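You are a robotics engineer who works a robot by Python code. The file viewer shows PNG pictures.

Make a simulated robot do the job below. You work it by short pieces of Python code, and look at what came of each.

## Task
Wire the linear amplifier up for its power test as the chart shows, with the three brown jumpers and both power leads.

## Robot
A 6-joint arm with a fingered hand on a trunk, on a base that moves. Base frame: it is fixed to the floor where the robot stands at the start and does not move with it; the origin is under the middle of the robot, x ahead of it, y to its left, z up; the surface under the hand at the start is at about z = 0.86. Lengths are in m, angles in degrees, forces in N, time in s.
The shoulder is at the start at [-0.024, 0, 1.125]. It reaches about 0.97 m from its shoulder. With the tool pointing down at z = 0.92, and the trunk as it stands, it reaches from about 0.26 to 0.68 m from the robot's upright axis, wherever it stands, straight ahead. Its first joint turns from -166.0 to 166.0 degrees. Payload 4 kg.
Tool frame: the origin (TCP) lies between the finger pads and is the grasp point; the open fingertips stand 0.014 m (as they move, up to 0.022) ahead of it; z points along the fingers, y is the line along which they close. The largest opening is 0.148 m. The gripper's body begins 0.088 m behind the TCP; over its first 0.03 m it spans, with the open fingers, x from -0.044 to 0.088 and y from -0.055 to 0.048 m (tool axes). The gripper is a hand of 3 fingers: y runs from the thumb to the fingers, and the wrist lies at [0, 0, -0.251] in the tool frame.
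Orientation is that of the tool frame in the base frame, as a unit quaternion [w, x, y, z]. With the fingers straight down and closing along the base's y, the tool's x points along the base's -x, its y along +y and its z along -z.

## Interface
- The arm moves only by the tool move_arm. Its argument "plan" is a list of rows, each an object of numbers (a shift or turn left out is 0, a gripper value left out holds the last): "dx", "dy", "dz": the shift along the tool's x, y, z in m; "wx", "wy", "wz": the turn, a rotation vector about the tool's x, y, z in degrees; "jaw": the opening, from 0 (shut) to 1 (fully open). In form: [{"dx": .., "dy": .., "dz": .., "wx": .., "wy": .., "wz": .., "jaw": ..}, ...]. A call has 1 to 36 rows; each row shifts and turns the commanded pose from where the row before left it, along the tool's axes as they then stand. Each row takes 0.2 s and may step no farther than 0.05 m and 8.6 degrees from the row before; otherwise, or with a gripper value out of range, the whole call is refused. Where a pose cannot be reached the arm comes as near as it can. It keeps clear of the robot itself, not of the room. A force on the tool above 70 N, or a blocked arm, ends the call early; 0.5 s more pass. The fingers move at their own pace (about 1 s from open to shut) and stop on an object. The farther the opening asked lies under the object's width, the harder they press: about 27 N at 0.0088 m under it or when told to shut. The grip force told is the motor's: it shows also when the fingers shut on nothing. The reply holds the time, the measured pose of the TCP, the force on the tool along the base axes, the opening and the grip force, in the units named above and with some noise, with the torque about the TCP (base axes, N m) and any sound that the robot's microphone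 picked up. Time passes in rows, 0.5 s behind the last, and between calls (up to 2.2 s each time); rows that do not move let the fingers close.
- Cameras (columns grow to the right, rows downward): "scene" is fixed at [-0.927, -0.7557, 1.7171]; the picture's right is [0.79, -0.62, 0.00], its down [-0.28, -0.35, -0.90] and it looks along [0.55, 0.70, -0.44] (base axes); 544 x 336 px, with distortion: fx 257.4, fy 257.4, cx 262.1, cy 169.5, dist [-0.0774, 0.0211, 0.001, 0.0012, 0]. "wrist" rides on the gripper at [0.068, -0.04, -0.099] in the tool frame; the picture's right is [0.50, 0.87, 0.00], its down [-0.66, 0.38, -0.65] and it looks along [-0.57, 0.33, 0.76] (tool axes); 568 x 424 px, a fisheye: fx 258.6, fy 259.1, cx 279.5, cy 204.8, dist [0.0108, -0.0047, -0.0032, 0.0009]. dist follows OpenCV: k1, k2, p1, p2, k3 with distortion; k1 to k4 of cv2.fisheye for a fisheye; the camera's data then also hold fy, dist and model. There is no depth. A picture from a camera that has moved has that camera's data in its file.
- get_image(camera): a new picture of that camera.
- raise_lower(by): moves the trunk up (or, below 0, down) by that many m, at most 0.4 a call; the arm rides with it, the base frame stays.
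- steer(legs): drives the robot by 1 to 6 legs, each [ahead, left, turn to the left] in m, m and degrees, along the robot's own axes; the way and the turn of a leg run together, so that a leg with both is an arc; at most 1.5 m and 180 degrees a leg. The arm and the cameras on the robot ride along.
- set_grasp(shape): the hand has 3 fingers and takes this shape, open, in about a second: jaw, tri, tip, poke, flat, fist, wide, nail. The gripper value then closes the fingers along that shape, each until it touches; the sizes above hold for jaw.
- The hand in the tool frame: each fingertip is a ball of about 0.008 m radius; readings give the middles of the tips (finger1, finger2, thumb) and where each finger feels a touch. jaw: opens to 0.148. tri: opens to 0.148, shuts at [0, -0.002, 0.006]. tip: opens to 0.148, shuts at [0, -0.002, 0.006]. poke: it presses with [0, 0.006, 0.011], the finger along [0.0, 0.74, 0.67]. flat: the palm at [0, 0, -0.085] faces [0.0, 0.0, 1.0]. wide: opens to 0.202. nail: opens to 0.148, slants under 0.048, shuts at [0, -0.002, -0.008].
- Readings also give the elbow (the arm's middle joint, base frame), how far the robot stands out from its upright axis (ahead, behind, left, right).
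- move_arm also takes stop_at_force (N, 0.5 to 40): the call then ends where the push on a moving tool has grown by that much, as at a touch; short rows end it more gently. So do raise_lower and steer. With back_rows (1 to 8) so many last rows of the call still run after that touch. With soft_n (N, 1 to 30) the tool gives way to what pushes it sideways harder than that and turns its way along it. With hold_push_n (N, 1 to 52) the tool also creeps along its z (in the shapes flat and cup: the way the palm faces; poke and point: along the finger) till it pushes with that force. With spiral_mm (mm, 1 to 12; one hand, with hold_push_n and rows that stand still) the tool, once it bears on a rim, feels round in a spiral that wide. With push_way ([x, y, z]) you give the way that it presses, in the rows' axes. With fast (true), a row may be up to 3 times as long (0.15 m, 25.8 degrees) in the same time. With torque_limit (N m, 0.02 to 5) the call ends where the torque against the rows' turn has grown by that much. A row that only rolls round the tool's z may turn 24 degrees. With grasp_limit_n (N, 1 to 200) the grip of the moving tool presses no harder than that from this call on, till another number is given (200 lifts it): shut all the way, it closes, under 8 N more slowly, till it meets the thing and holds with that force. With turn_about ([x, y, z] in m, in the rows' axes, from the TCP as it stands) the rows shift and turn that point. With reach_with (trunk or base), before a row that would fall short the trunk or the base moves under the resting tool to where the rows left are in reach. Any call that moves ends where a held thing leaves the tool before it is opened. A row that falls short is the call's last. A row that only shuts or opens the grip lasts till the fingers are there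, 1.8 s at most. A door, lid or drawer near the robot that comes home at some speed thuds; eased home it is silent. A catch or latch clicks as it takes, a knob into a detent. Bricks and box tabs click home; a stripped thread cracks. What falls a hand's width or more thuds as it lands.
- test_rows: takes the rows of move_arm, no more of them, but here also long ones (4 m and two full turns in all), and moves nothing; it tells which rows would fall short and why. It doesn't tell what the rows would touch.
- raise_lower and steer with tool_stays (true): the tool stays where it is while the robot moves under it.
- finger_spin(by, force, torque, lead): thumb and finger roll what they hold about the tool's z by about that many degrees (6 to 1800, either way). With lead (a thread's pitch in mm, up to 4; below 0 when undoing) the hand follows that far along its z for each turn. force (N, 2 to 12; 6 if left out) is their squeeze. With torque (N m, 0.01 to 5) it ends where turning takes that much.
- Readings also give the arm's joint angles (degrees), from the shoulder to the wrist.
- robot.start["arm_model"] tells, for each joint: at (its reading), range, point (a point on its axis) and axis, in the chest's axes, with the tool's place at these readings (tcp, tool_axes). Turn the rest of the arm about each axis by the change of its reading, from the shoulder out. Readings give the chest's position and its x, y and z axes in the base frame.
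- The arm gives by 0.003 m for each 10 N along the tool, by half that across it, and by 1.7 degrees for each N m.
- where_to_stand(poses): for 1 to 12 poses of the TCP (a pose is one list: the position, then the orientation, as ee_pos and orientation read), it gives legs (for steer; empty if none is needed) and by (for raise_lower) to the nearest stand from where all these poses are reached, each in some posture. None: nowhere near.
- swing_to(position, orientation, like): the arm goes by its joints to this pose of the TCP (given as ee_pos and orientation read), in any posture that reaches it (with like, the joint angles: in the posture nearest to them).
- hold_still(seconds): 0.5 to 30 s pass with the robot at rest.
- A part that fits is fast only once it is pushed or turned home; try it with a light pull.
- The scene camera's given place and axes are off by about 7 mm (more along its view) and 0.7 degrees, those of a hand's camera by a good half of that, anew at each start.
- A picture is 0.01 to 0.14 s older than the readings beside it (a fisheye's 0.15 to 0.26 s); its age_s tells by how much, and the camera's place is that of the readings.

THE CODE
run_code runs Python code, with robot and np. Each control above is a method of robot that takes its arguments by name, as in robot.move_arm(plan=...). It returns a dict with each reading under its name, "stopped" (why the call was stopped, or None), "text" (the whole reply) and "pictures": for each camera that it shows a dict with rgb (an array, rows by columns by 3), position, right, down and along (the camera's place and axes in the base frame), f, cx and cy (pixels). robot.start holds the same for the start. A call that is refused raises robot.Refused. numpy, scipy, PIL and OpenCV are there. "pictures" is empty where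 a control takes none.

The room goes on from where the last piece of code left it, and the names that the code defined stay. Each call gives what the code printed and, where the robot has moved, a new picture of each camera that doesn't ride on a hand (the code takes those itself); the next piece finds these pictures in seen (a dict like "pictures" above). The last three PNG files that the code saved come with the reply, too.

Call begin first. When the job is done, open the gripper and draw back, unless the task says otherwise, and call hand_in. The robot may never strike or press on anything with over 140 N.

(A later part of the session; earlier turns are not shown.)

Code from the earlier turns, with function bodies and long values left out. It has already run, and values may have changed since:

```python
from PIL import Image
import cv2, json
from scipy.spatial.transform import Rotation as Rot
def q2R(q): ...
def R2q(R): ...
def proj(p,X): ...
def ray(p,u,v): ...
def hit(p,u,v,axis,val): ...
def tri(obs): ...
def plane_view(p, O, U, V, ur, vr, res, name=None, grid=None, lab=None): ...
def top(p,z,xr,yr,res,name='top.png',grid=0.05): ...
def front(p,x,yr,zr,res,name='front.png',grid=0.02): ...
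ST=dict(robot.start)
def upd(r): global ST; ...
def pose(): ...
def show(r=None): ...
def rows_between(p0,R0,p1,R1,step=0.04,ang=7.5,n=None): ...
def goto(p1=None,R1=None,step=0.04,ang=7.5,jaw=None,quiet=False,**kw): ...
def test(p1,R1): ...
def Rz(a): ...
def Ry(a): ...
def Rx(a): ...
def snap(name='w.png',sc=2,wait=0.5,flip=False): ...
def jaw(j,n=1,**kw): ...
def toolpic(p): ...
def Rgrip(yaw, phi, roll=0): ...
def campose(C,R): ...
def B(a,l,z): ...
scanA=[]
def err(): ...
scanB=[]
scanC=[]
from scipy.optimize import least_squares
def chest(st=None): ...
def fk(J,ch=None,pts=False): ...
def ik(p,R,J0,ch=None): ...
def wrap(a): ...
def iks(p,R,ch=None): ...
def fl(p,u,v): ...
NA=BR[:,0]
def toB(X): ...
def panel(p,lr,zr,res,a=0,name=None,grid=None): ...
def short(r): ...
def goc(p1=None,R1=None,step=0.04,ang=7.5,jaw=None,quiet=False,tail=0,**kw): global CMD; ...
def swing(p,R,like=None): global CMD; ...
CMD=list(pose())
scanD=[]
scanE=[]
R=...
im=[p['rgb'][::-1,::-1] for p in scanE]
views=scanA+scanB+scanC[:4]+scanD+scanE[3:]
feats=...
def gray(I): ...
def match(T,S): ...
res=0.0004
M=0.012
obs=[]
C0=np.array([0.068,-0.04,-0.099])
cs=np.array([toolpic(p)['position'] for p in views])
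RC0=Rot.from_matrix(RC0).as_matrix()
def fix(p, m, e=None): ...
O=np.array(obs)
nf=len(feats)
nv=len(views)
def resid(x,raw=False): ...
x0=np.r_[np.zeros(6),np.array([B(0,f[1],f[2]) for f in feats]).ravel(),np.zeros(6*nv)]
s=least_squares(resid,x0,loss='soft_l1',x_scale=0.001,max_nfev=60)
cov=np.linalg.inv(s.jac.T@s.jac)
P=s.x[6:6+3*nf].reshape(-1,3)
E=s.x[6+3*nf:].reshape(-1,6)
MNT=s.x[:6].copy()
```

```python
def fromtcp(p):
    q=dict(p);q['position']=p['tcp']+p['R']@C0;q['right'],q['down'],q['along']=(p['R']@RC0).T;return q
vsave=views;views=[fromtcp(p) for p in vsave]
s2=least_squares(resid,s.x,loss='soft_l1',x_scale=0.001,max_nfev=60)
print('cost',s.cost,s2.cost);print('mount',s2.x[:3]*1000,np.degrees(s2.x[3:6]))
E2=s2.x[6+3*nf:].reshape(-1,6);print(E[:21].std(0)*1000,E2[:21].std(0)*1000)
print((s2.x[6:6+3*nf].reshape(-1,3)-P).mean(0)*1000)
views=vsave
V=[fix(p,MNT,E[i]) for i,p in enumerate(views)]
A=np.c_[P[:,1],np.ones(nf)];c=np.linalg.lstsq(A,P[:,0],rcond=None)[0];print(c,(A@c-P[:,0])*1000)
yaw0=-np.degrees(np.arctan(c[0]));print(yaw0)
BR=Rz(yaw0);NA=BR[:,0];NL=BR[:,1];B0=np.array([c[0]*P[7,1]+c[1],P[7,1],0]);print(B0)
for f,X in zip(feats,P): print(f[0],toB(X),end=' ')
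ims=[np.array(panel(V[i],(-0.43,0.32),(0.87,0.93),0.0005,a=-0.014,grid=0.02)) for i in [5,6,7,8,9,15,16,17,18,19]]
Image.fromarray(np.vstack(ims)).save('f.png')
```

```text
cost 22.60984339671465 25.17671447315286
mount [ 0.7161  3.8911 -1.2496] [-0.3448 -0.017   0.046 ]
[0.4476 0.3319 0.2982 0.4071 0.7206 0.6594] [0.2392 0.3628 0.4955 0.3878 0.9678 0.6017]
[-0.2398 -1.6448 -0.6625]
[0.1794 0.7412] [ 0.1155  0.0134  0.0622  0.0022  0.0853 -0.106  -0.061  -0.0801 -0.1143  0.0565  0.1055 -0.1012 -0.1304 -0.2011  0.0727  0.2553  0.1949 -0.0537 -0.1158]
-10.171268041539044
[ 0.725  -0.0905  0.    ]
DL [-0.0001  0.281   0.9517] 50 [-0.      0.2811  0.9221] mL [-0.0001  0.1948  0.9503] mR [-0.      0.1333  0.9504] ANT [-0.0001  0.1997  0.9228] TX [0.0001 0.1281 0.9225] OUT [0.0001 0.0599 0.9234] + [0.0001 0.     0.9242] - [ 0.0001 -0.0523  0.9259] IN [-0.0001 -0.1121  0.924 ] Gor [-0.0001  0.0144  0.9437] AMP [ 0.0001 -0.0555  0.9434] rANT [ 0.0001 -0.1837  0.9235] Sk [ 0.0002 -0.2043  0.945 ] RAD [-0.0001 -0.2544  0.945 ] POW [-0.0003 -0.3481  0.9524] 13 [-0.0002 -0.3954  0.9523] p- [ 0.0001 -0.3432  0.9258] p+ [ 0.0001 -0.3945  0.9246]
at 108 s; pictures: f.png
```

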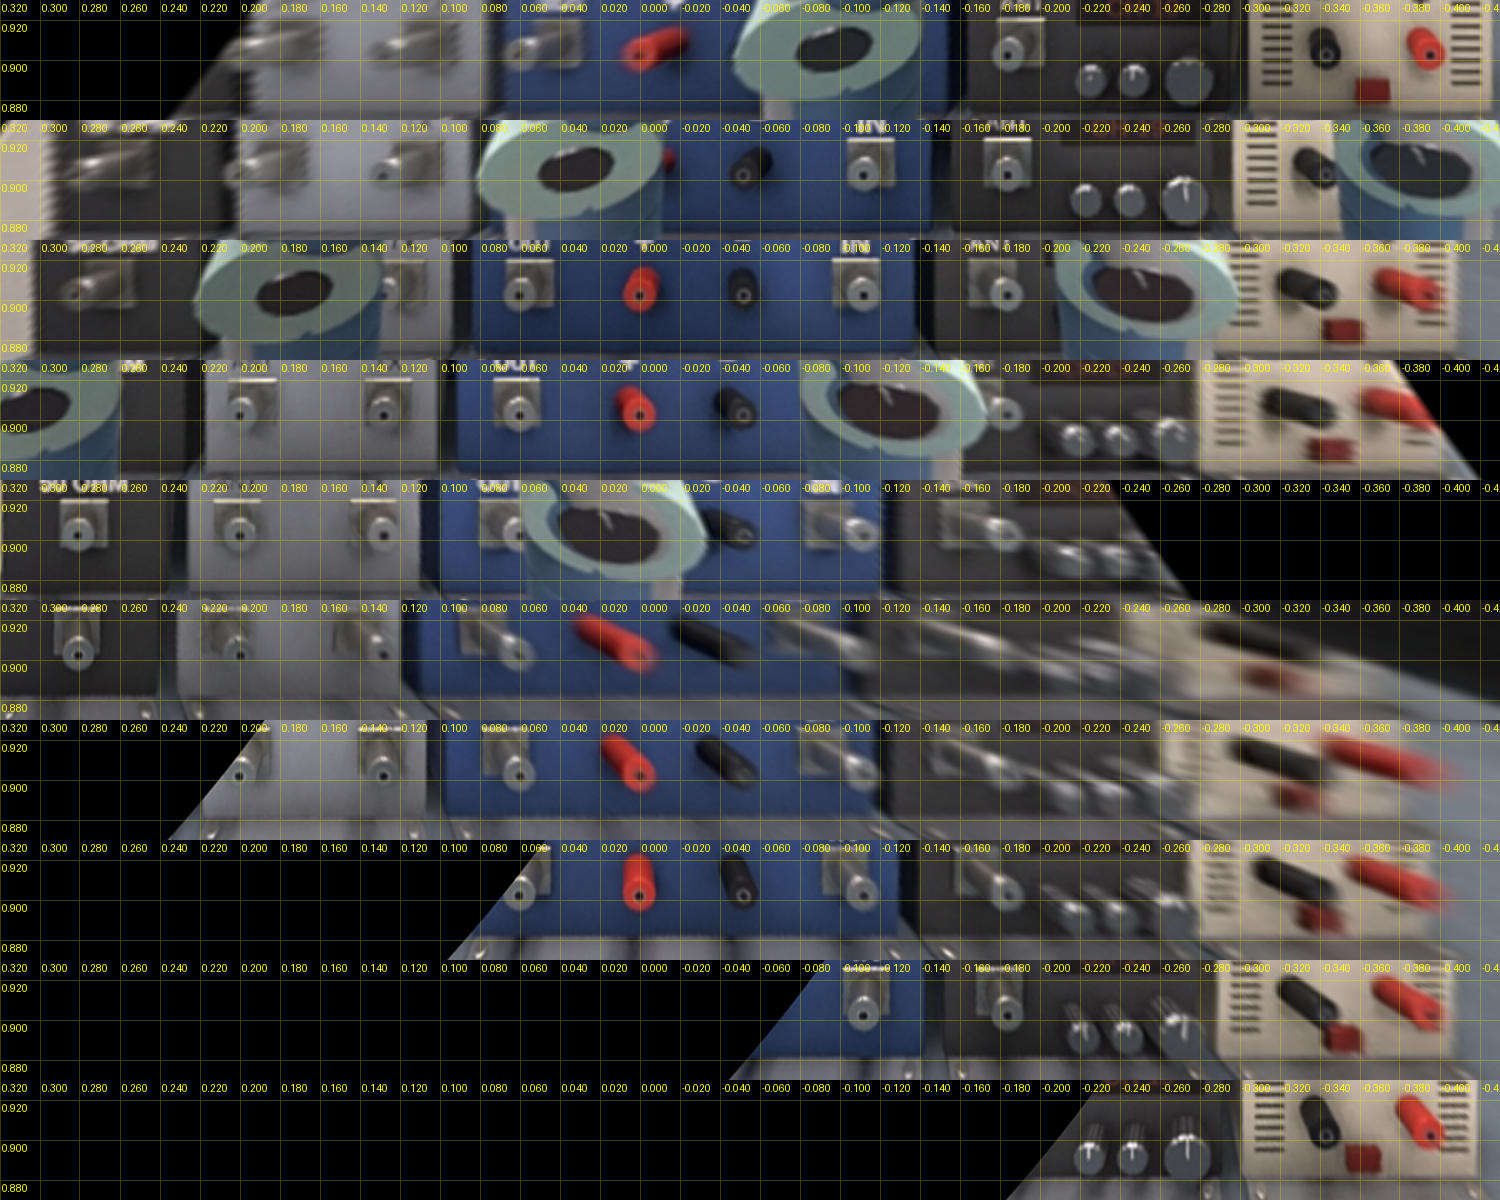

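```python
OFF=np.array([-0.00024,-0.00164,-0.00066]);MNT2=s2.x[:6].copy()
B0=B0+OFF*[1,1,0]
ZS=0.9025+OFF[2]
SOCK=dict(DL=0.281,WANT=0.200,WTX=0.1285,OUT=0.0603,AP=0.0002,AM=-0.0518,IN=-0.1118,RANT=-0.1838,PM=-0.343,PP=-0.395)
def cal(p):
    a=fix(p,MNT);b=fix(fromtcp(p),MNT2);q=dict(p)
    q['position']=(a['position']+OFF+b['position'])/2
    R=Rot.from_matrix((np.stack([a[k] for k in('right','down','along')],1)*2+np.stack([b[k] for k in('right','down','along')],1))/3).as_matrix()
    q['right'],q['down'],q['along']=R.T;return q
ims=[np.array(top(cal(scanE[i]),0.870,(0.37,0.55),(-0.26,-0.11),0.00025,None,0.01)) for i in (0,1)]
Image.fromarray(np.hstack(ims)).save('f.png')
```

```text
at 108 s; pictures: f.png
```

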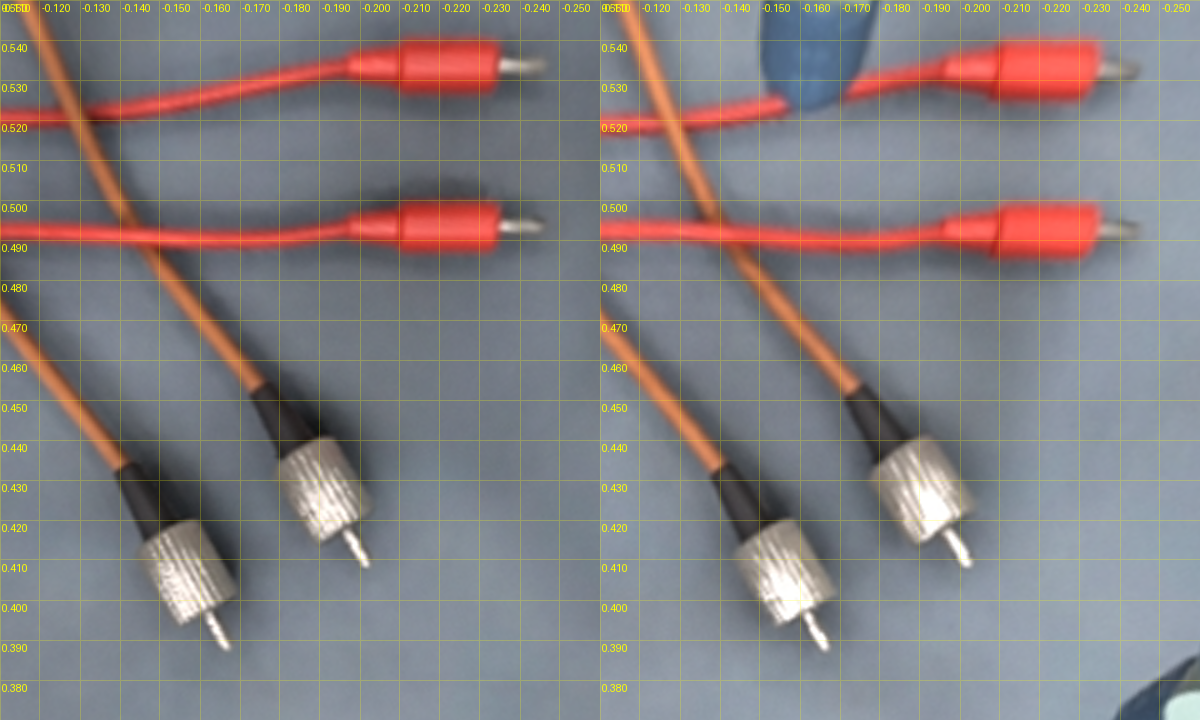

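```python
a=top(cal(scanE[1]),0.865,(0.45,0.58),(-0.17,0.03),0.0003,None,None)
b=top(cal(scanE[2]),0.865,(0.45,0.58),(-0.07,0.13),0.0003,None,None)
c_=top(cal(scanE[3]),0.865,(0.47,0.66),(0.0,0.20),0.0003,None,None)
d=top(cal(scanA[0]),0.865,(0.45,0.64),(0.02,0.22),0.0003,None,None)
Image.fromarray(np.vstack([np.hstack([a,b]),np.hstack([c_,d])])).save('f.png')
top(cal(scanE[4]),0.865,(0.32,0.78),(-0.35,0.35),0.0006,'top.png',0.05)
```

```text
at 108 s; pictures: f.png, top.png
```

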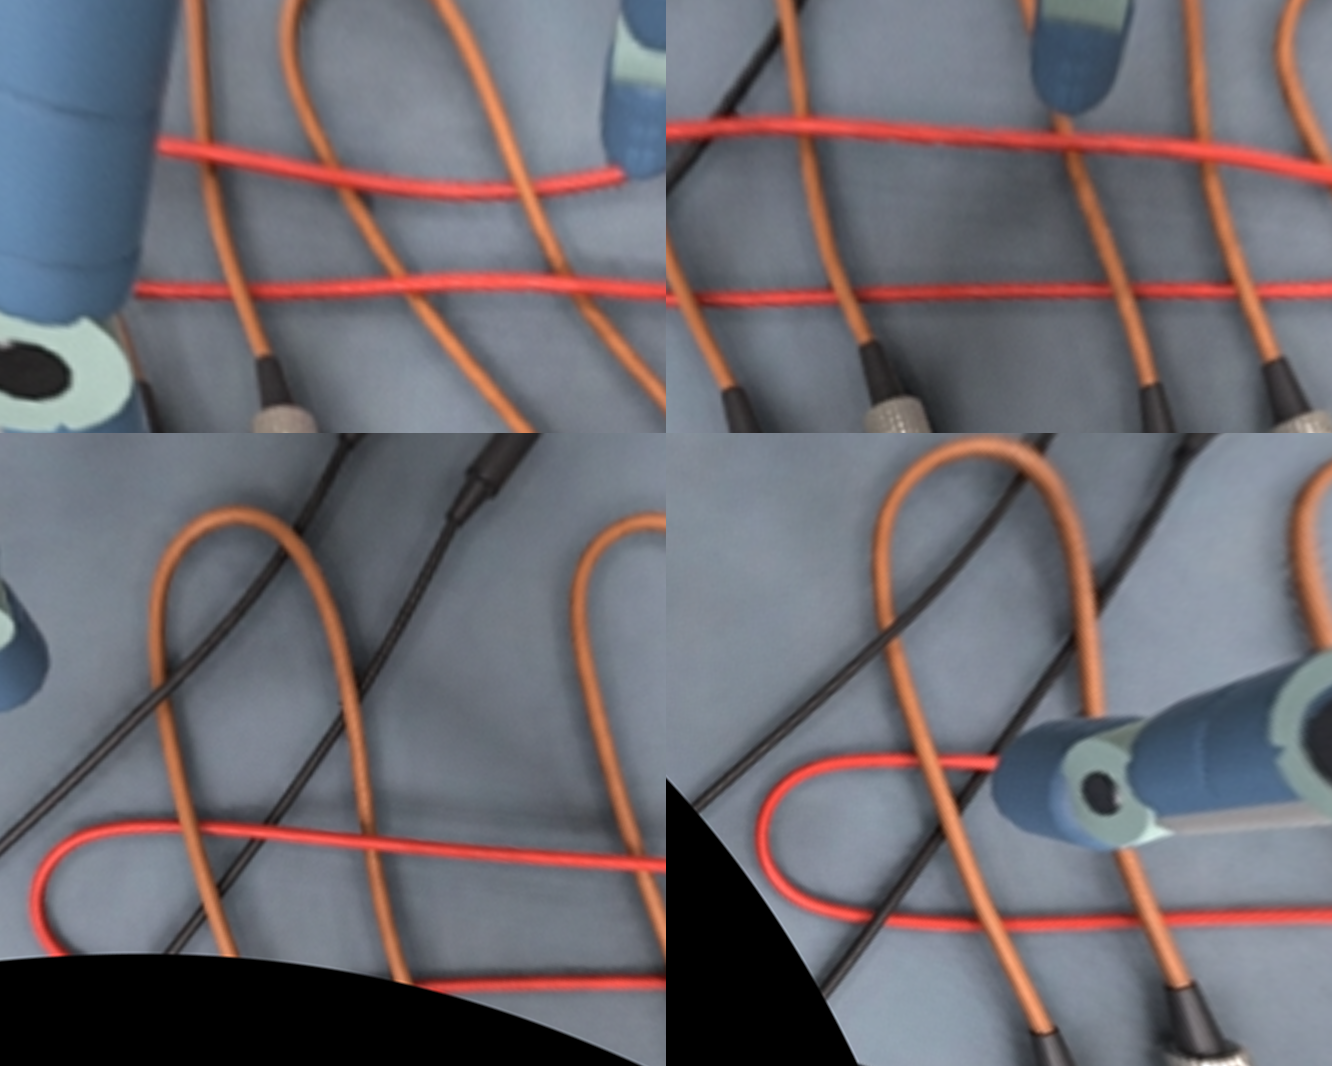

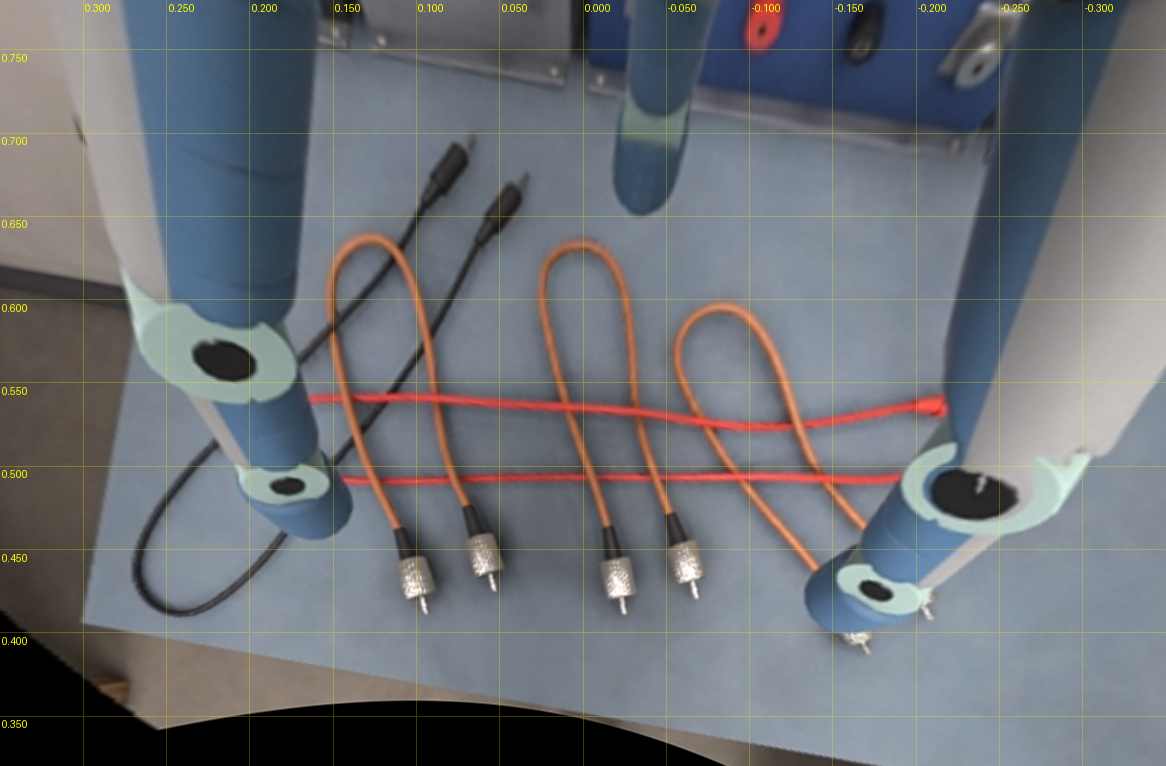

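```python
ims=[np.array(top(cal(p),0.869,(0.40,0.51),(-0.10,0.13),0.00025,None,0.01)) for p in (scanE[2],scanE[4])]
Image.fromarray(np.vstack(ims)).save('f.png')
print(iks([0.44,-0.02,0.88],Rgrip(186,30,-120)),iks([0.40,-0.02,1.08],Rgrip(186,30,-120)),iks([0.42,-0.02,1.10],Rgrip(186,60,-120)))
```

```text
[(array([  -0.,   70.,    0.,   47.,   -6.,  115., -125.]), -0.0), (array([  -0.,   70.,    0.,   47.,  174., -115.,   55.]), -10.0)] [(array([  -0.,   44.,    0.,   66.,   -6.,  122., -126.]), -7.0), (array([  -0.,   44.,    0.,   66.,  174., -122.,   54.]), -10.0)] [(array([   1.,   26.,    0.,   80.,   -3.,   97., -126.]), 18.0), (array([  1.,  26.,   0.,  80., 177., -97.,  54.]), -13.0)]
at 108 s; pictures: f.png
```

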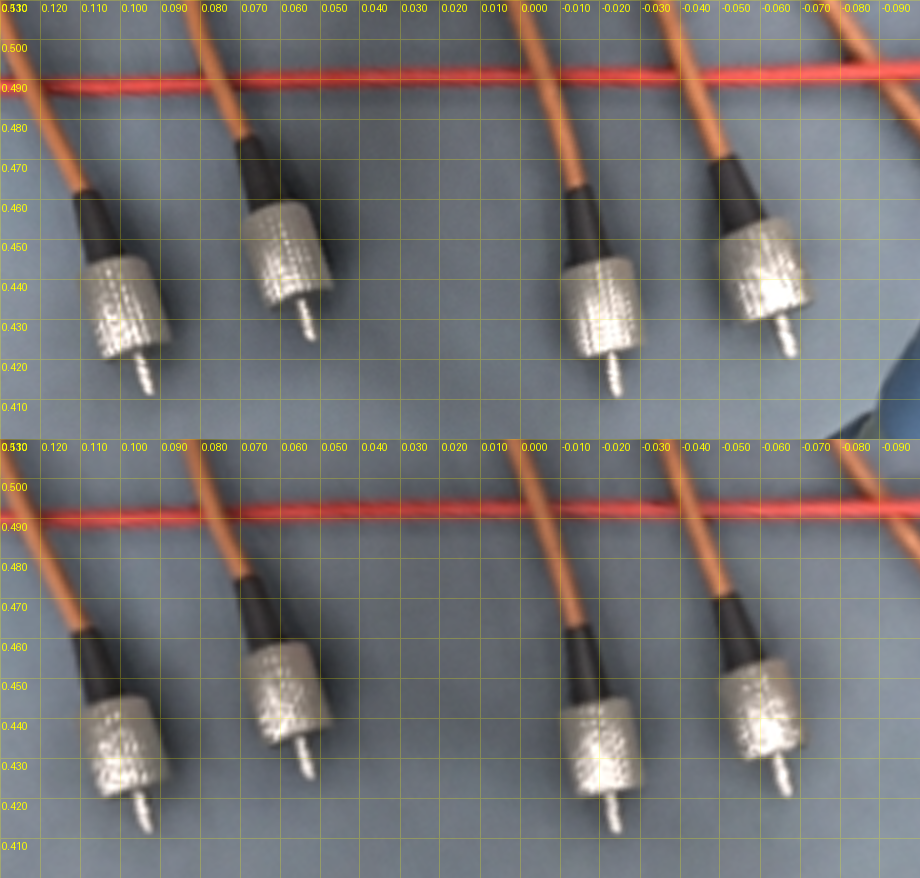

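```python
E1=np.array([0.866,0.5,0]);E2=np.array([-0.866,0.5,0]);E3=np.array([0,-1.,0]);ZT=np.array([0,0,1.])
def tips_w():
    p,R=pose(); return p+np.array(ST['fingertips'])@R.T
def fine(p1=None,R1=None,n=2,tol=0.0005,quiet=False):
    # closed loop on the measured pose
    global CMD
    p1=np.array(p1,float)
    for i in range(n):
        upd(robot.hold_still(seconds=0.5));p,R=pose();e=p1-p
        Rc=CMD[1]
        if R1 is not None:
            eo=Rot.from_matrix(R1@R.T).as_rotvec()
            if np.degrees(np.linalg.norm(eo))>0.5: Rc=Rot.from_rotvec(eo).as_matrix()@CMD[1]
        if np.linalg.norm(e)<tol and Rc is CMD[1]: break
        goc(CMD[0]+e,Rc,quiet=True,tail=1)
    if not quiet: print('fine err mm',((pose()[0]-p1)*1000).round(1))
def calsnap(name=None): return cal(snap(name))
R=Rgrip(0,115,120)
tip=0.045*E2+0.006*ZT
X=np.array([0.448,-0.038,0.91])
goc(X-R@tip+[0,0,0.03],R,jaw=0.5,quiet=True)
goc(X-R@tip,R,quiet=True);fine(X-R@tip,R);print(tips_w())
X[2]=0.885;goc(X-R@tip+(CMD[0]-pose()[0]),quiet=True);fine(X-R@tip,R);print(tips_w())
p=calsnap('w.png')
```

```text
fine err mm [-0.9  1.1 -0.8]
[[ 0.3869  0.0014  0.9372]
 [ 0.4468 -0.038   0.9089]
 [ 0.3858 -0.0762  0.9375]]
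fine err mm [ 0.4 -0.5 -0.3]
[[ 0.3882 -0.0002  0.9127]
 [ 0.4481 -0.0396  0.8844]
 [ 0.3871 -0.0778  0.9131]]
at 116 s; pictures: scene, w.png
```

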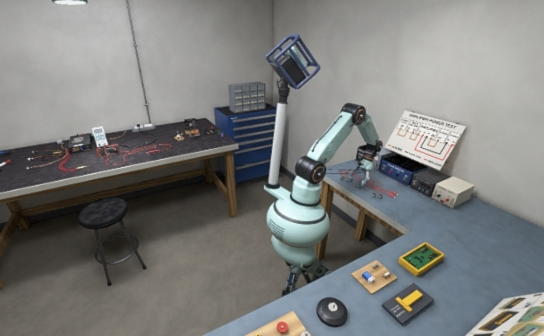

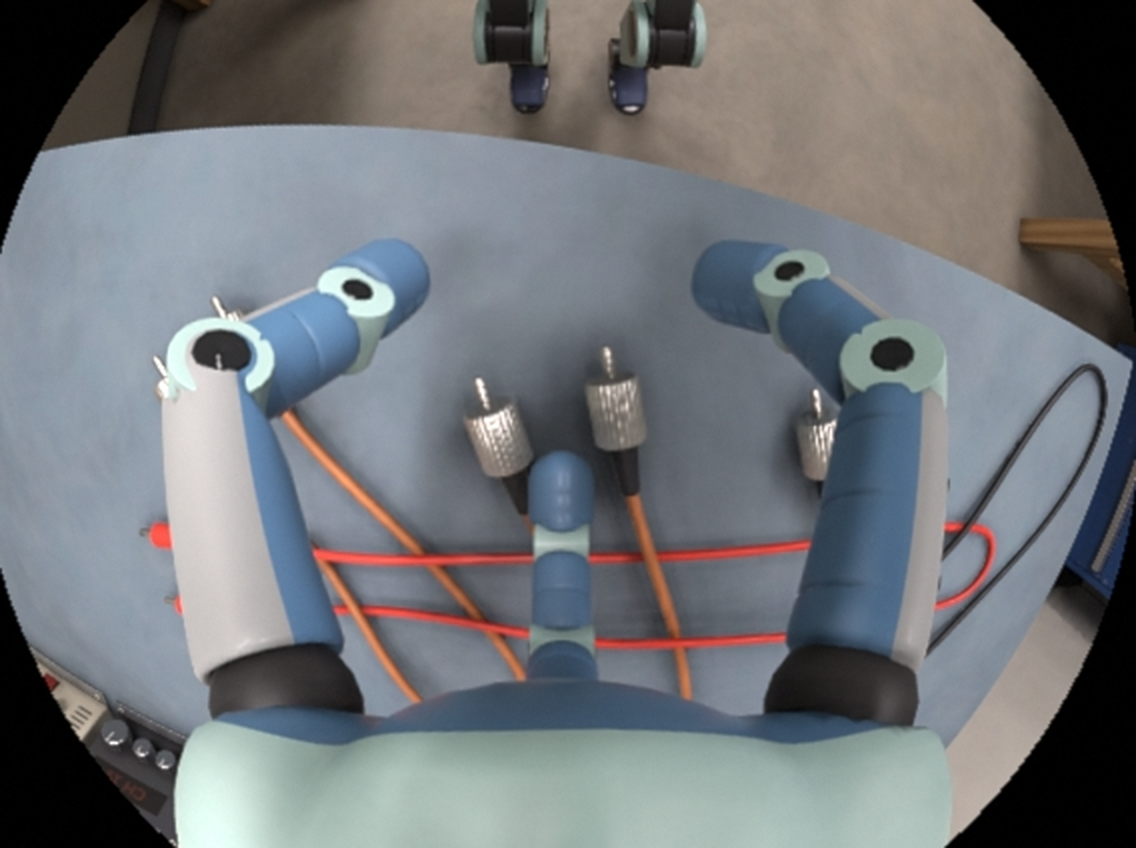

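```python
r=goc(CMD[0]+[0,0.002,-0.022],step=0.002,stop_at_force=3)
print(r['text']);print(tips_w())
p=calsnap('w.png');show();print(tips_w())
```

```text
t 118.4 pos [0.412, -0.0364, 0.8916] q [-0.207, 0.256, 0.943, -0.055] F [0.6, -1.1, 2.4] T [-0.02, -0.16, -0.05] w 0.0739 gf 0.1 J [3.8, 37.6, 0.0, 95.2, -1.3, 64.3, -62.8] stop stopped in row 12: the force on the tool changed by as much as was asked; the commanded pose now lies on the row's line, as far along as the tool got
    {'touch': [None, [-0.0378, 0.0245, 0.015], None], "joints allow a turn about the tool's z of": [230.0, -110.0], 'stopped in row 12': "the force on the tool changed by as much as was asked; the commanded pose now lies on the row's line, as far along as the tool got"}
   err mm [0. 0. 0.] deg [0. 0. 0.]
t: 118.4
ee_pos: [0.412, -0.0364, 0.8916]
orientation: [-0.207, 0.256, 0.943, -0.055]
contact_force: [0.6, -1.1, 2.4]
wrist_torque: [-0.02, -0.16, -0.05]
width: 0.0739
grip_force: 0.1
shape: jaw
fingertips: [[0.0378, 0.0223, 0.0061], [-0.0393, 0.0216, 0.0065], [-0.0003, -0.0453, 0.0062]]
touch: [-, [-0.0378, 0.0245, 0.015], -]
joint angles: [3.8, 37.6, 0.0, 95.2, -1.3, 64.3, -62.8]
elbow: [0.2649, -0.019, 1.3624]
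joints allow a turn about the tool's z of: [230.0, -110.0]
trunk travel left (down, up): [-0.275, 0.042]
robot x, y, heading: [-0.003, -0.0015, -0.2]
stands out: [0.57, 0.278, 0.357, 0.26]
chest position: [-0.0547, 0.0006, 1.1301]
chest axes: [[0.9912, 0.0, -0.1322], [0.0, 1.0, 0.0], [0.1322, 0.0, 0.9912]]
stopped in row 12: the force on the tool changed by as much as was asked; the commanded pose now lies on the row's line, as far along as the tool got
[[ 0.3901  0.002   0.8951]
 [ 0.45   -0.0376  0.8669]
 [ 0.3888 -0.0756  0.8954]]
t 119.0 pos [0.4119, -0.0363, 0.8918] q [-0.206, 0.256, 0.943, -0.056] F [1.2, -1.1, 2.4] T [-0.02, -0.11, 0.02] w 0.0738 gf 0.1 J [3.8, 37.6, 0.0, 95.2, -1.3, 64.3, -62.8] stop None
    {'mean force': [1.04, -0.39, 2.69], 'touch': [None, [-0.038, 0.0239, 0.0156], None]}
[[ 0.39    0.0021  0.8951]
 [ 0.4499 -0.0375  0.8672]
 [ 0.3887 -0.0755  0.8956]]
at 119 s; pictures: scene, w.png
```

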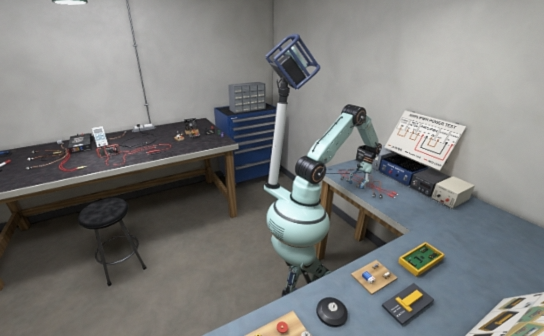

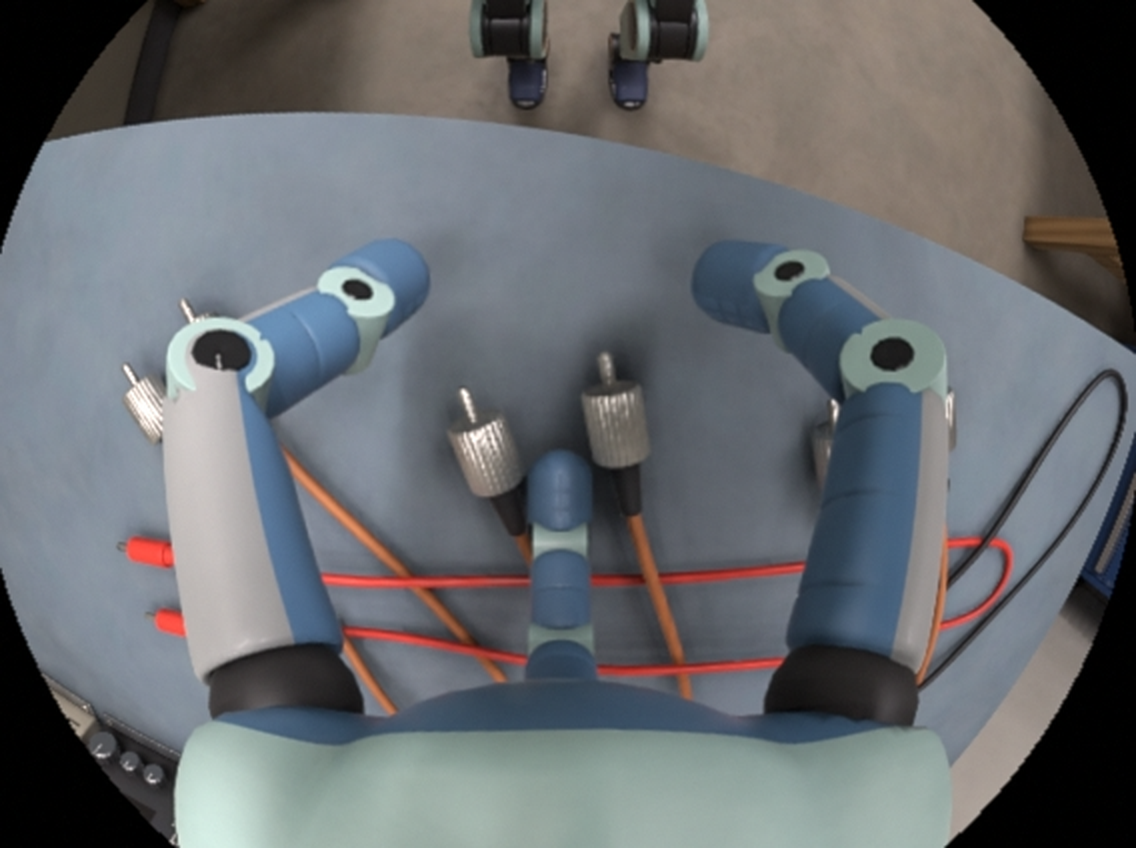

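```python
goc(CMD[0]+[0,0,0.003],quiet=True)
goc(CMD[0]+[-0.004,-0.028,0],step=0.004)
goc(CMD[0]+[0,0.008,0.0],quiet=True)
goc(CMD[0]+[0,0.0,0.05],quiet=True,jaw=1.0)
p=calsnap('w.png')
top(p,0.869,(0.38,0.56),(-0.15,0.10),0.00025,'f.png',0.01)
```

```text
t 121.5 pos [0.4067, -0.0662, 0.8944] q [-0.209, 0.255, 0.943, -0.056] F [-0.3, 0.1, -0.4] T [-0.03, 0.02, -0.01] w 0.074 gf 0.1 J [7.0, 37.2, 0.0, 95.7, -2.3, 64.3, -65.5] stop None
    {"joints allow a turn about the tool's z of": [230.0, -100.0]}
   err mm [-1.3 -1.8 -0.2] deg [-0.03  0.25  0.12]
at 124 s; pictures: scene, w.png, f.png
```

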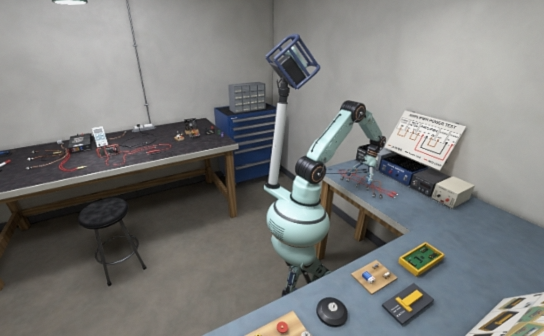

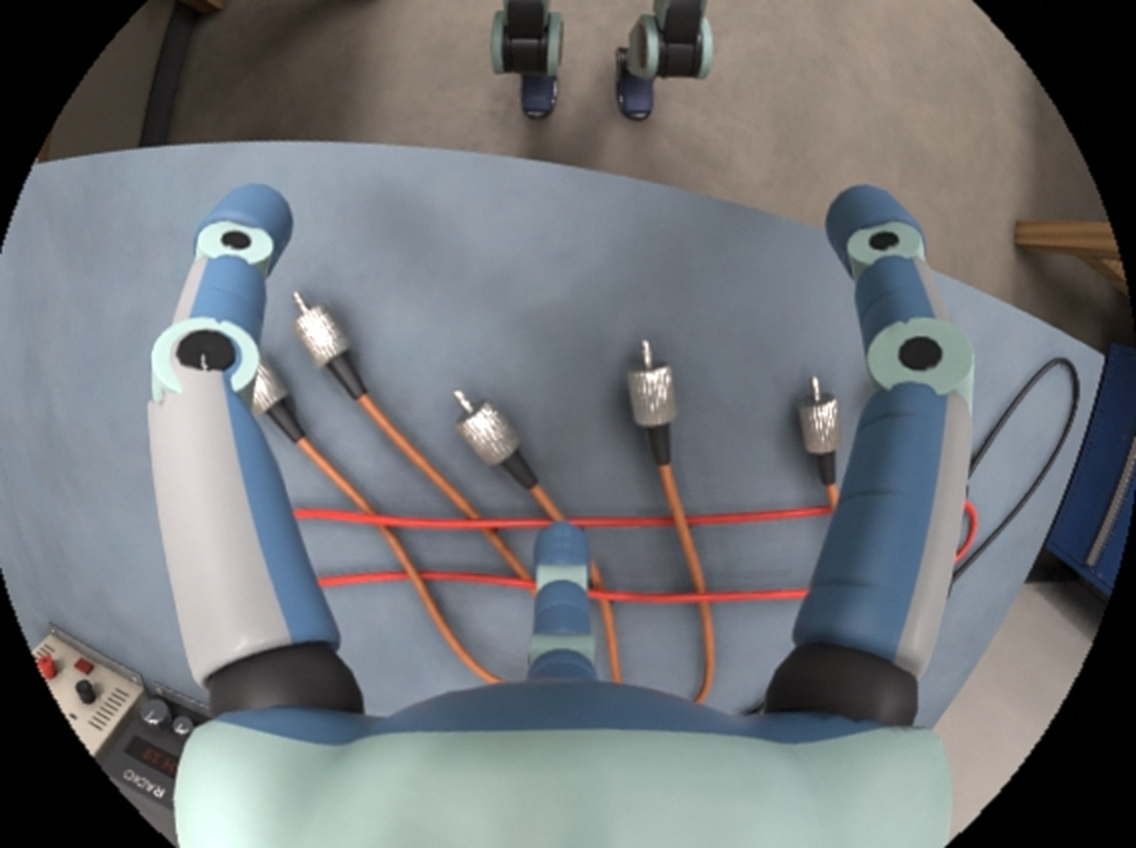

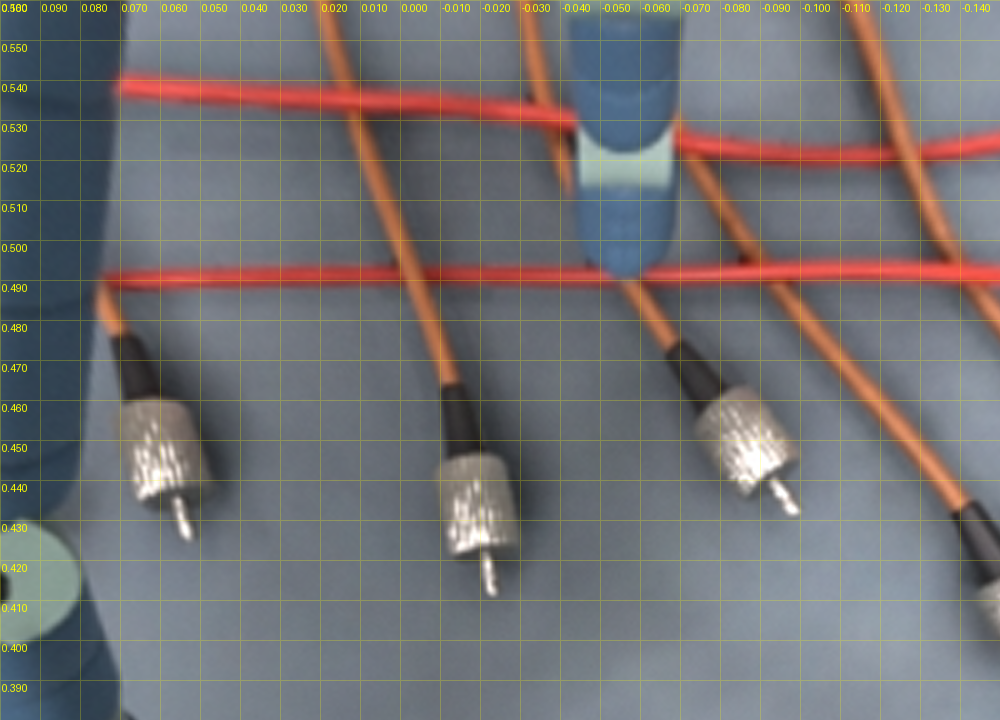

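```python
ZTAB=0.8595
def jawfor(r): return (2*(r-0.008))/0.148
def grip_pose(tip,head,s,phi,r,h=0.008,roll=-120):
    # lower two fingertips (at radius r) straddle the axis s behind the pin tip, middles h over the bench
    R=Rgrip(head,phi,roll);d=Rz(head)[:,0]
    M=np.array([tip[0],tip[1],ZTAB+h])-s*d
    et={-120:E1,0:E3}[roll]
    return M-R@(-0.5*r*et+0.006*ZT),R
pg,Rg=grip_pose([0.411,-0.023],191.2,0.0295,33,0.0185)
print(pg,iks(pg,Rg),iks(pg+[0,0,0.03],Rg))
goc([0.42,-0.03,0.98],Rgrip(0,100,120),quiet=True)
Rh=Rgrip(191.2,60,-120)
test([0.44,-0.02,0.96],Rh)
goc([0.44,-0.02,0.96],Rh,jaw=0.4)
goc(pg+[0,0,0.03],Rgrip(191.2,36,-120),jaw=jawfor(0.025))
p=calsnap('w.png')
top(p,0.869,(0.38,0.50),(-0.08,0.04),0.00015,'f.png',0.01)
```

```text
[ 0.4399 -0.0173  0.8785] [(array([  -2.,   67.,    0.,   52.,   -8.,  110., -128.]), 5.0), (array([  -2.,   67.,    0.,   52.,  172., -110.,   52.]), -8.0)] [(array([  -2.,   63.,    0.,   54.,   -9.,  112., -128.]), 3.0), (array([  -2.,   63.,    0.,   54.,  171., -112.,   52.]), -7.0)]
every row is in reach
fingertips at the last pose, as now bent (base frame): [[0.368, -0.034, 0.996], [0.459, 0.056, 0.934], [0.486, -0.083, 0.934]]
t 127.0 pos [0.4382, -0.0208, 0.96] q [-0.257, -0.342, 0.903, 0.043] F [-0.4, 0.0, 0.5] T [0.02, -0.02, -0.01] w 0.0581 gf 0.0 J [-0.3, 37.5, 0.0, 83.3, -5.6, 81.4, -128.9] stop None
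    {"joints allow a turn about the tool's z of": [300.0, -40.0]}
   err mm [-1.8 -0.8  0. ] deg [0.08 0.22 0.25]
t 128.2 pos [0.437, -0.0174, 0.9089] q [-0.451, -0.314, 0.832, 0.072] F [0.3, -0.4, 0.4] T [-0.02, 0.01, 0.03] w 0.0347 gf 0.1 J [-2.0, 60.4, 0.0, 58.6, -8.2, 107.3, -127.6] stop None
    {"joints allow a turn about the tool's z of": [300.0, -40.0]}
   err mm [-2.9 -0.1  0.4] deg [-0.27  0.32  0.26]
at 129 s; pictures: scene, w.png, f.png
```

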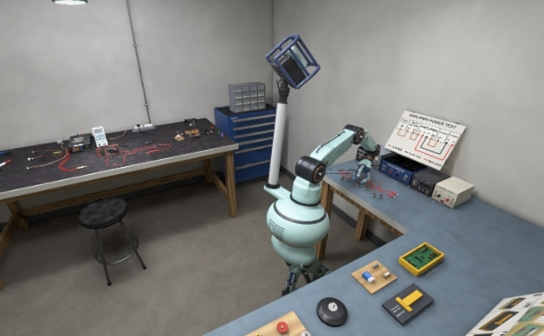

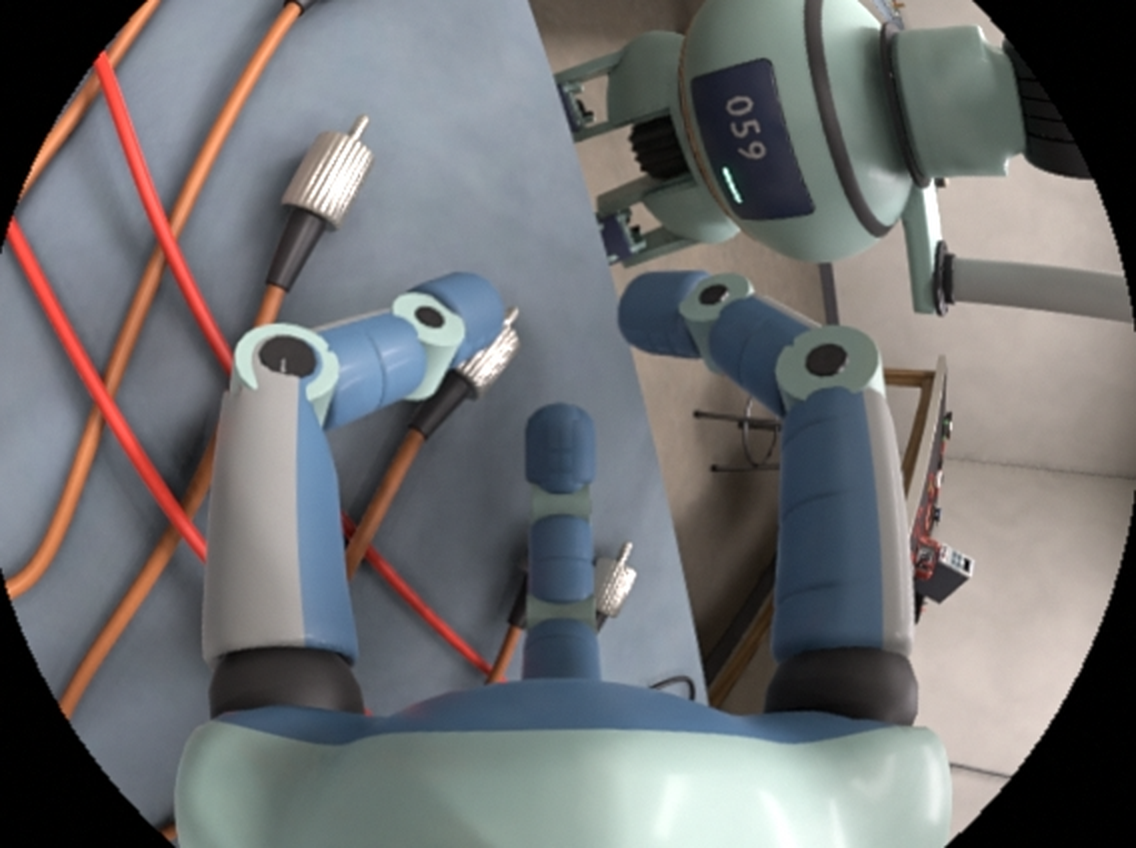

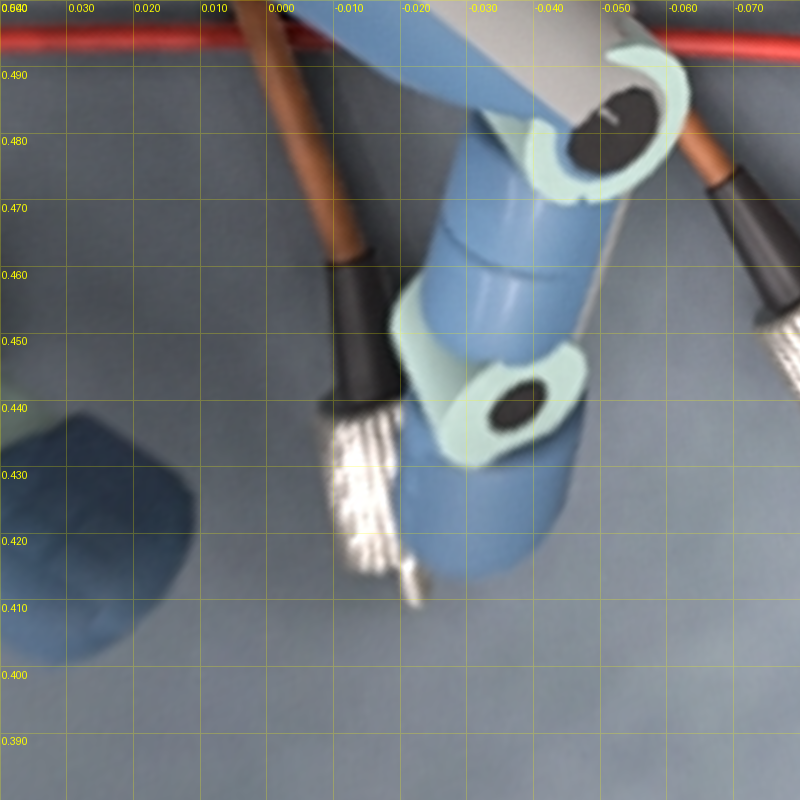

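```python
pg,Rg=grip_pose([0.4105,-0.0228],191.2,0.0295,33,0.0185)
goc(pg+[0,0,0.02],Rg,jaw=jawfor(0.0235),quiet=True);fine(pg+[0,0,0.02],Rg)
goc(CMD[0]+[0,0,-0.014],quiet=True,step=0.005);fine(pg+[0,0,0.006],Rg);show()
r=goc(CMD[0]+[0,0,-0.008],step=0.001,stop_at_force=2.5)
print(tips_w(),pg)
p=calsnap('w.png')
```

```text
fine err mm [ 1.3 -0.4  0.7]
fine err mm [-1.2 -0.8  2.3]
t 134.7 pos [0.4382, -0.0179, 0.8868] q [-0.472, -0.31, 0.821, 0.078] F [0.5, 0.4, -0.3] T [-0.02, 0.02, -0.01] w 0.0303 gf 0.0 J [-2.0, 65.6, 0.0, 53.4, -8.5, 110.1, -127.9] stop None
    {"joints allow a turn about the tool's z of": [300.0, -40.0]}
t 136.8 pos [0.4387, -0.0164, 0.8824] q [-0.472, -0.311, 0.821, 0.077] F [0.4, -0.1, 1.7] T [-0.03, 0.01, 0.01] w 0.0294 gf 0.0 J [-2.1, 66.1, 0.0, 52.9, -8.5, 110.0, -127.8] stop stopped in row 8: the force on the tool changed by as much as was asked; the commanded pose now lies on the row's line, as far along as the tool got
    {'touch': [None, None, [-0.0051, -0.0254, 0.0147]], "joints allow a turn about the tool's z of": [300.0, -40.0], 'stopped in row 8': "the force on the tool changed by as much as was asked; the commanded pose now lies on the row's line, as far along as the tool got"}
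   err mm [0. 0. 0.] deg [0. 0. 0.]
[[ 0.4207 -0.0193  0.8984]
 [ 0.4359  0.0039  0.8697]
 [ 0.4446 -0.0361  0.8696]] [ 0.4394 -0.0171  0.8785]
at 137 s; pictures: scene, w.png
```

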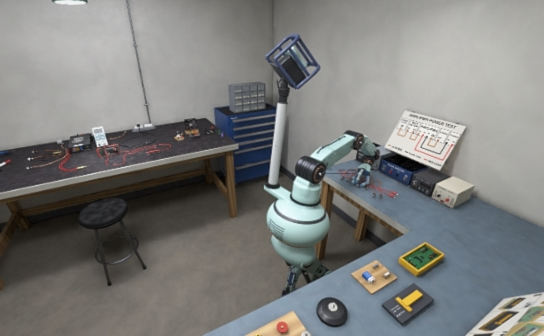

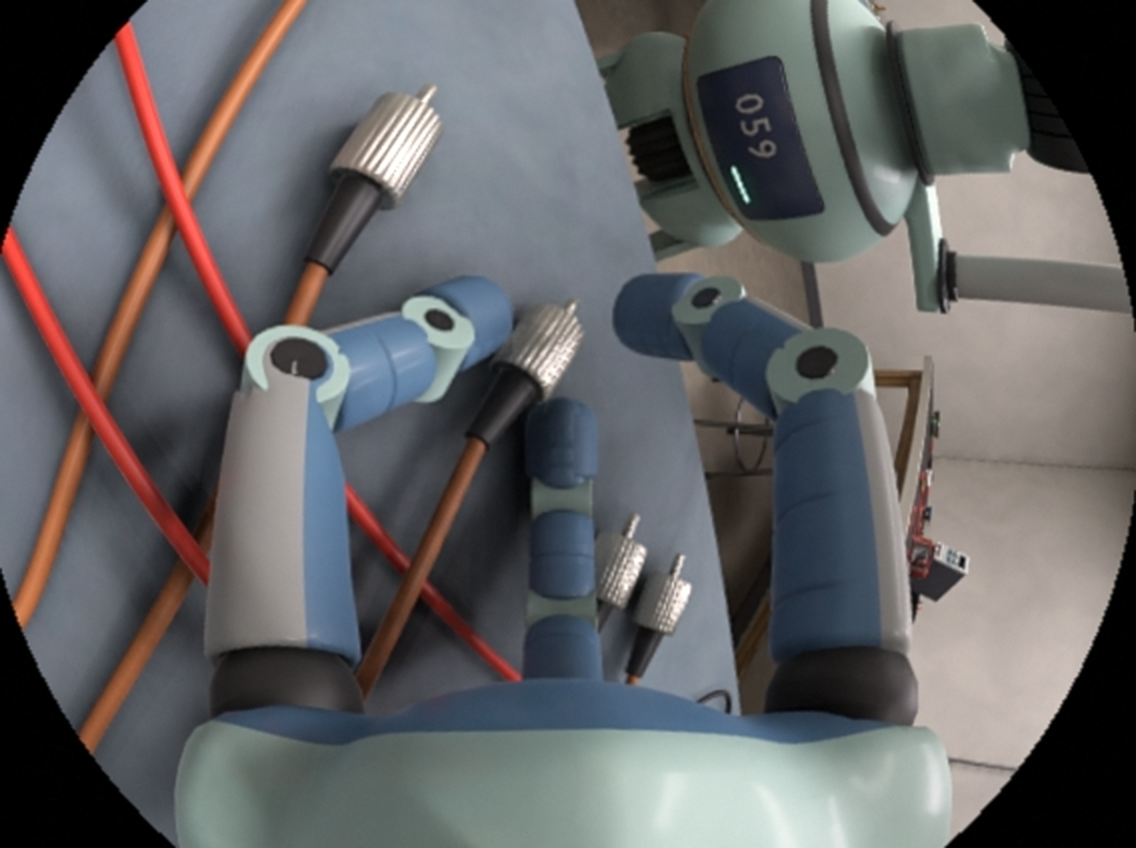

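```python
def radii():
    t=np.array(ST['fingertips']);return (np.array([t[0]@E1,t[1]@E2,t[2]@E3])*1000).round(1), (t[:,2]*1000).round(1)
def st():
    print('w',ST['width'],'gf',ST['grip_force'],'r,z',*radii(),'F',ST.get('mean force',ST['contact_force']),'touch',ST.get('touch'),'pos',ST['ee_pos'],ST['stopped'] or '', ST.get('sound',''))
def crop(p,sc=3): return np.array(Image.fromarray(p['rgb'][110:270,190:370]).resize((180*sc,160*sc),Image.LANCZOS))
ims=[]
jaw(jawfor(0.0205),2);st()
r=goc(CMD[0]+[0,0,-0.005],step=0.001,stop_at_force=2.5,quiet=True);print(tips_w())
ims.append(crop(snap(None)));st()
jaw(jawfor(0.018),2);st();ims.append(crop(snap(None)));st()
jaw(jawfor(0.0155),2);st();ims.append(crop(snap(None)));st()
Image.fromarray(np.hstack(ims)).save('f.png')
```

```text
w 0.0239 gf 1.4 r,z [16.3 16.8 18.2] [3.6 5.1 5.2] F [0.07, 0.35, 1.4] touch [None, [-0.012, 0.0029, 0.0042], [-0.0037, -0.0129, 0.006]] pos [0.4374, -0.0162, 0.8812]  
t 140.0 pos [0.4382, -0.0178, 0.8806] q [-0.472, -0.311, 0.821, 0.077] F [-0.4, -0.2, 1.6] T [0.01, 0.03, 0.02] w 0.0246 gf 0.9 J [-2.0, 66.2, 0.0, 53.1, -8.5, 109.7, -127.8] stop stopped in row 4: the force on the tool changed by as much as was asked; the commanded pose now lies on the row's line, as far along as the tool got
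    {'touch': [None, None, [-0.0043, -0.0191, 0.0127]], "joints allow a turn about the tool's z of": [300.0, -40.0], 'stopped in row 4': "the force on the tool changed by as much as was asked; the commanded pose now lies on the row's line, as far along as the tool got"}
   err mm [0. 0. 0.] deg [0. 0. 0.]
[[ 0.4241 -0.0213  0.894 ]
 [ 0.4363 -0.0014  0.869 ]
 [ 0.4423 -0.0334  0.87  ]]
w 0.0246 gf 0.2 r,z [19.1 19.5 19.1] [4.9 5.1 5.8] F [-0.27, -0.6, 0.81] touch [None, None, [-0.0042, -0.0194, 0.013]] pos [0.4394, -0.0176, 0.8803]  
w 0.0211 gf 3.4 r,z [10.3 16.5 18.7] [3.1 5.  5.1] F [-0.34, 0.11, 0.34] touch [None, [-0.0109, 0.0043, 0.0054], [-0.0028, -0.0117, 0.0058]] pos [0.4395, -0.0176, 0.88]  
w 0.0218 gf 2.9 r,z [14.2 17.8 18.7] [4.  4.8 5.1] F [0.16, 0.05, 0.49] touch [None, [-0.0119, 0.0034, 0.0053], [-0.0027, -0.0117, 0.0061]] pos [0.4394, -0.0176, 0.8801]  
w 0.0192 gf 11.6 r,z [ 7.2 16.2 16. ] [1.5 3.8 5. ] F [0.08, 0.02, -0.05] touch [[0.0035, 0.0017, 0.0081], [-0.0111, 0.004, 0.0045], [-0.002, -0.0121, 0.0042]] pos [0.4394, -0.0176, 0.8801]  
w 0.0195 gf 11.9 r,z [ 7.2 16.2 16. ] [1.5 3.8 5. ] F [0.03, -0.24, 0.15] touch [[0.0034, 0.0017, 0.0078], [-0.0114, 0.0042, 0.0042], [-0.0017, -0.0104, 0.0045]] pos [0.4394, -0.0176, 0.8801]
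at 143 s; pictures: scene, f.png
```

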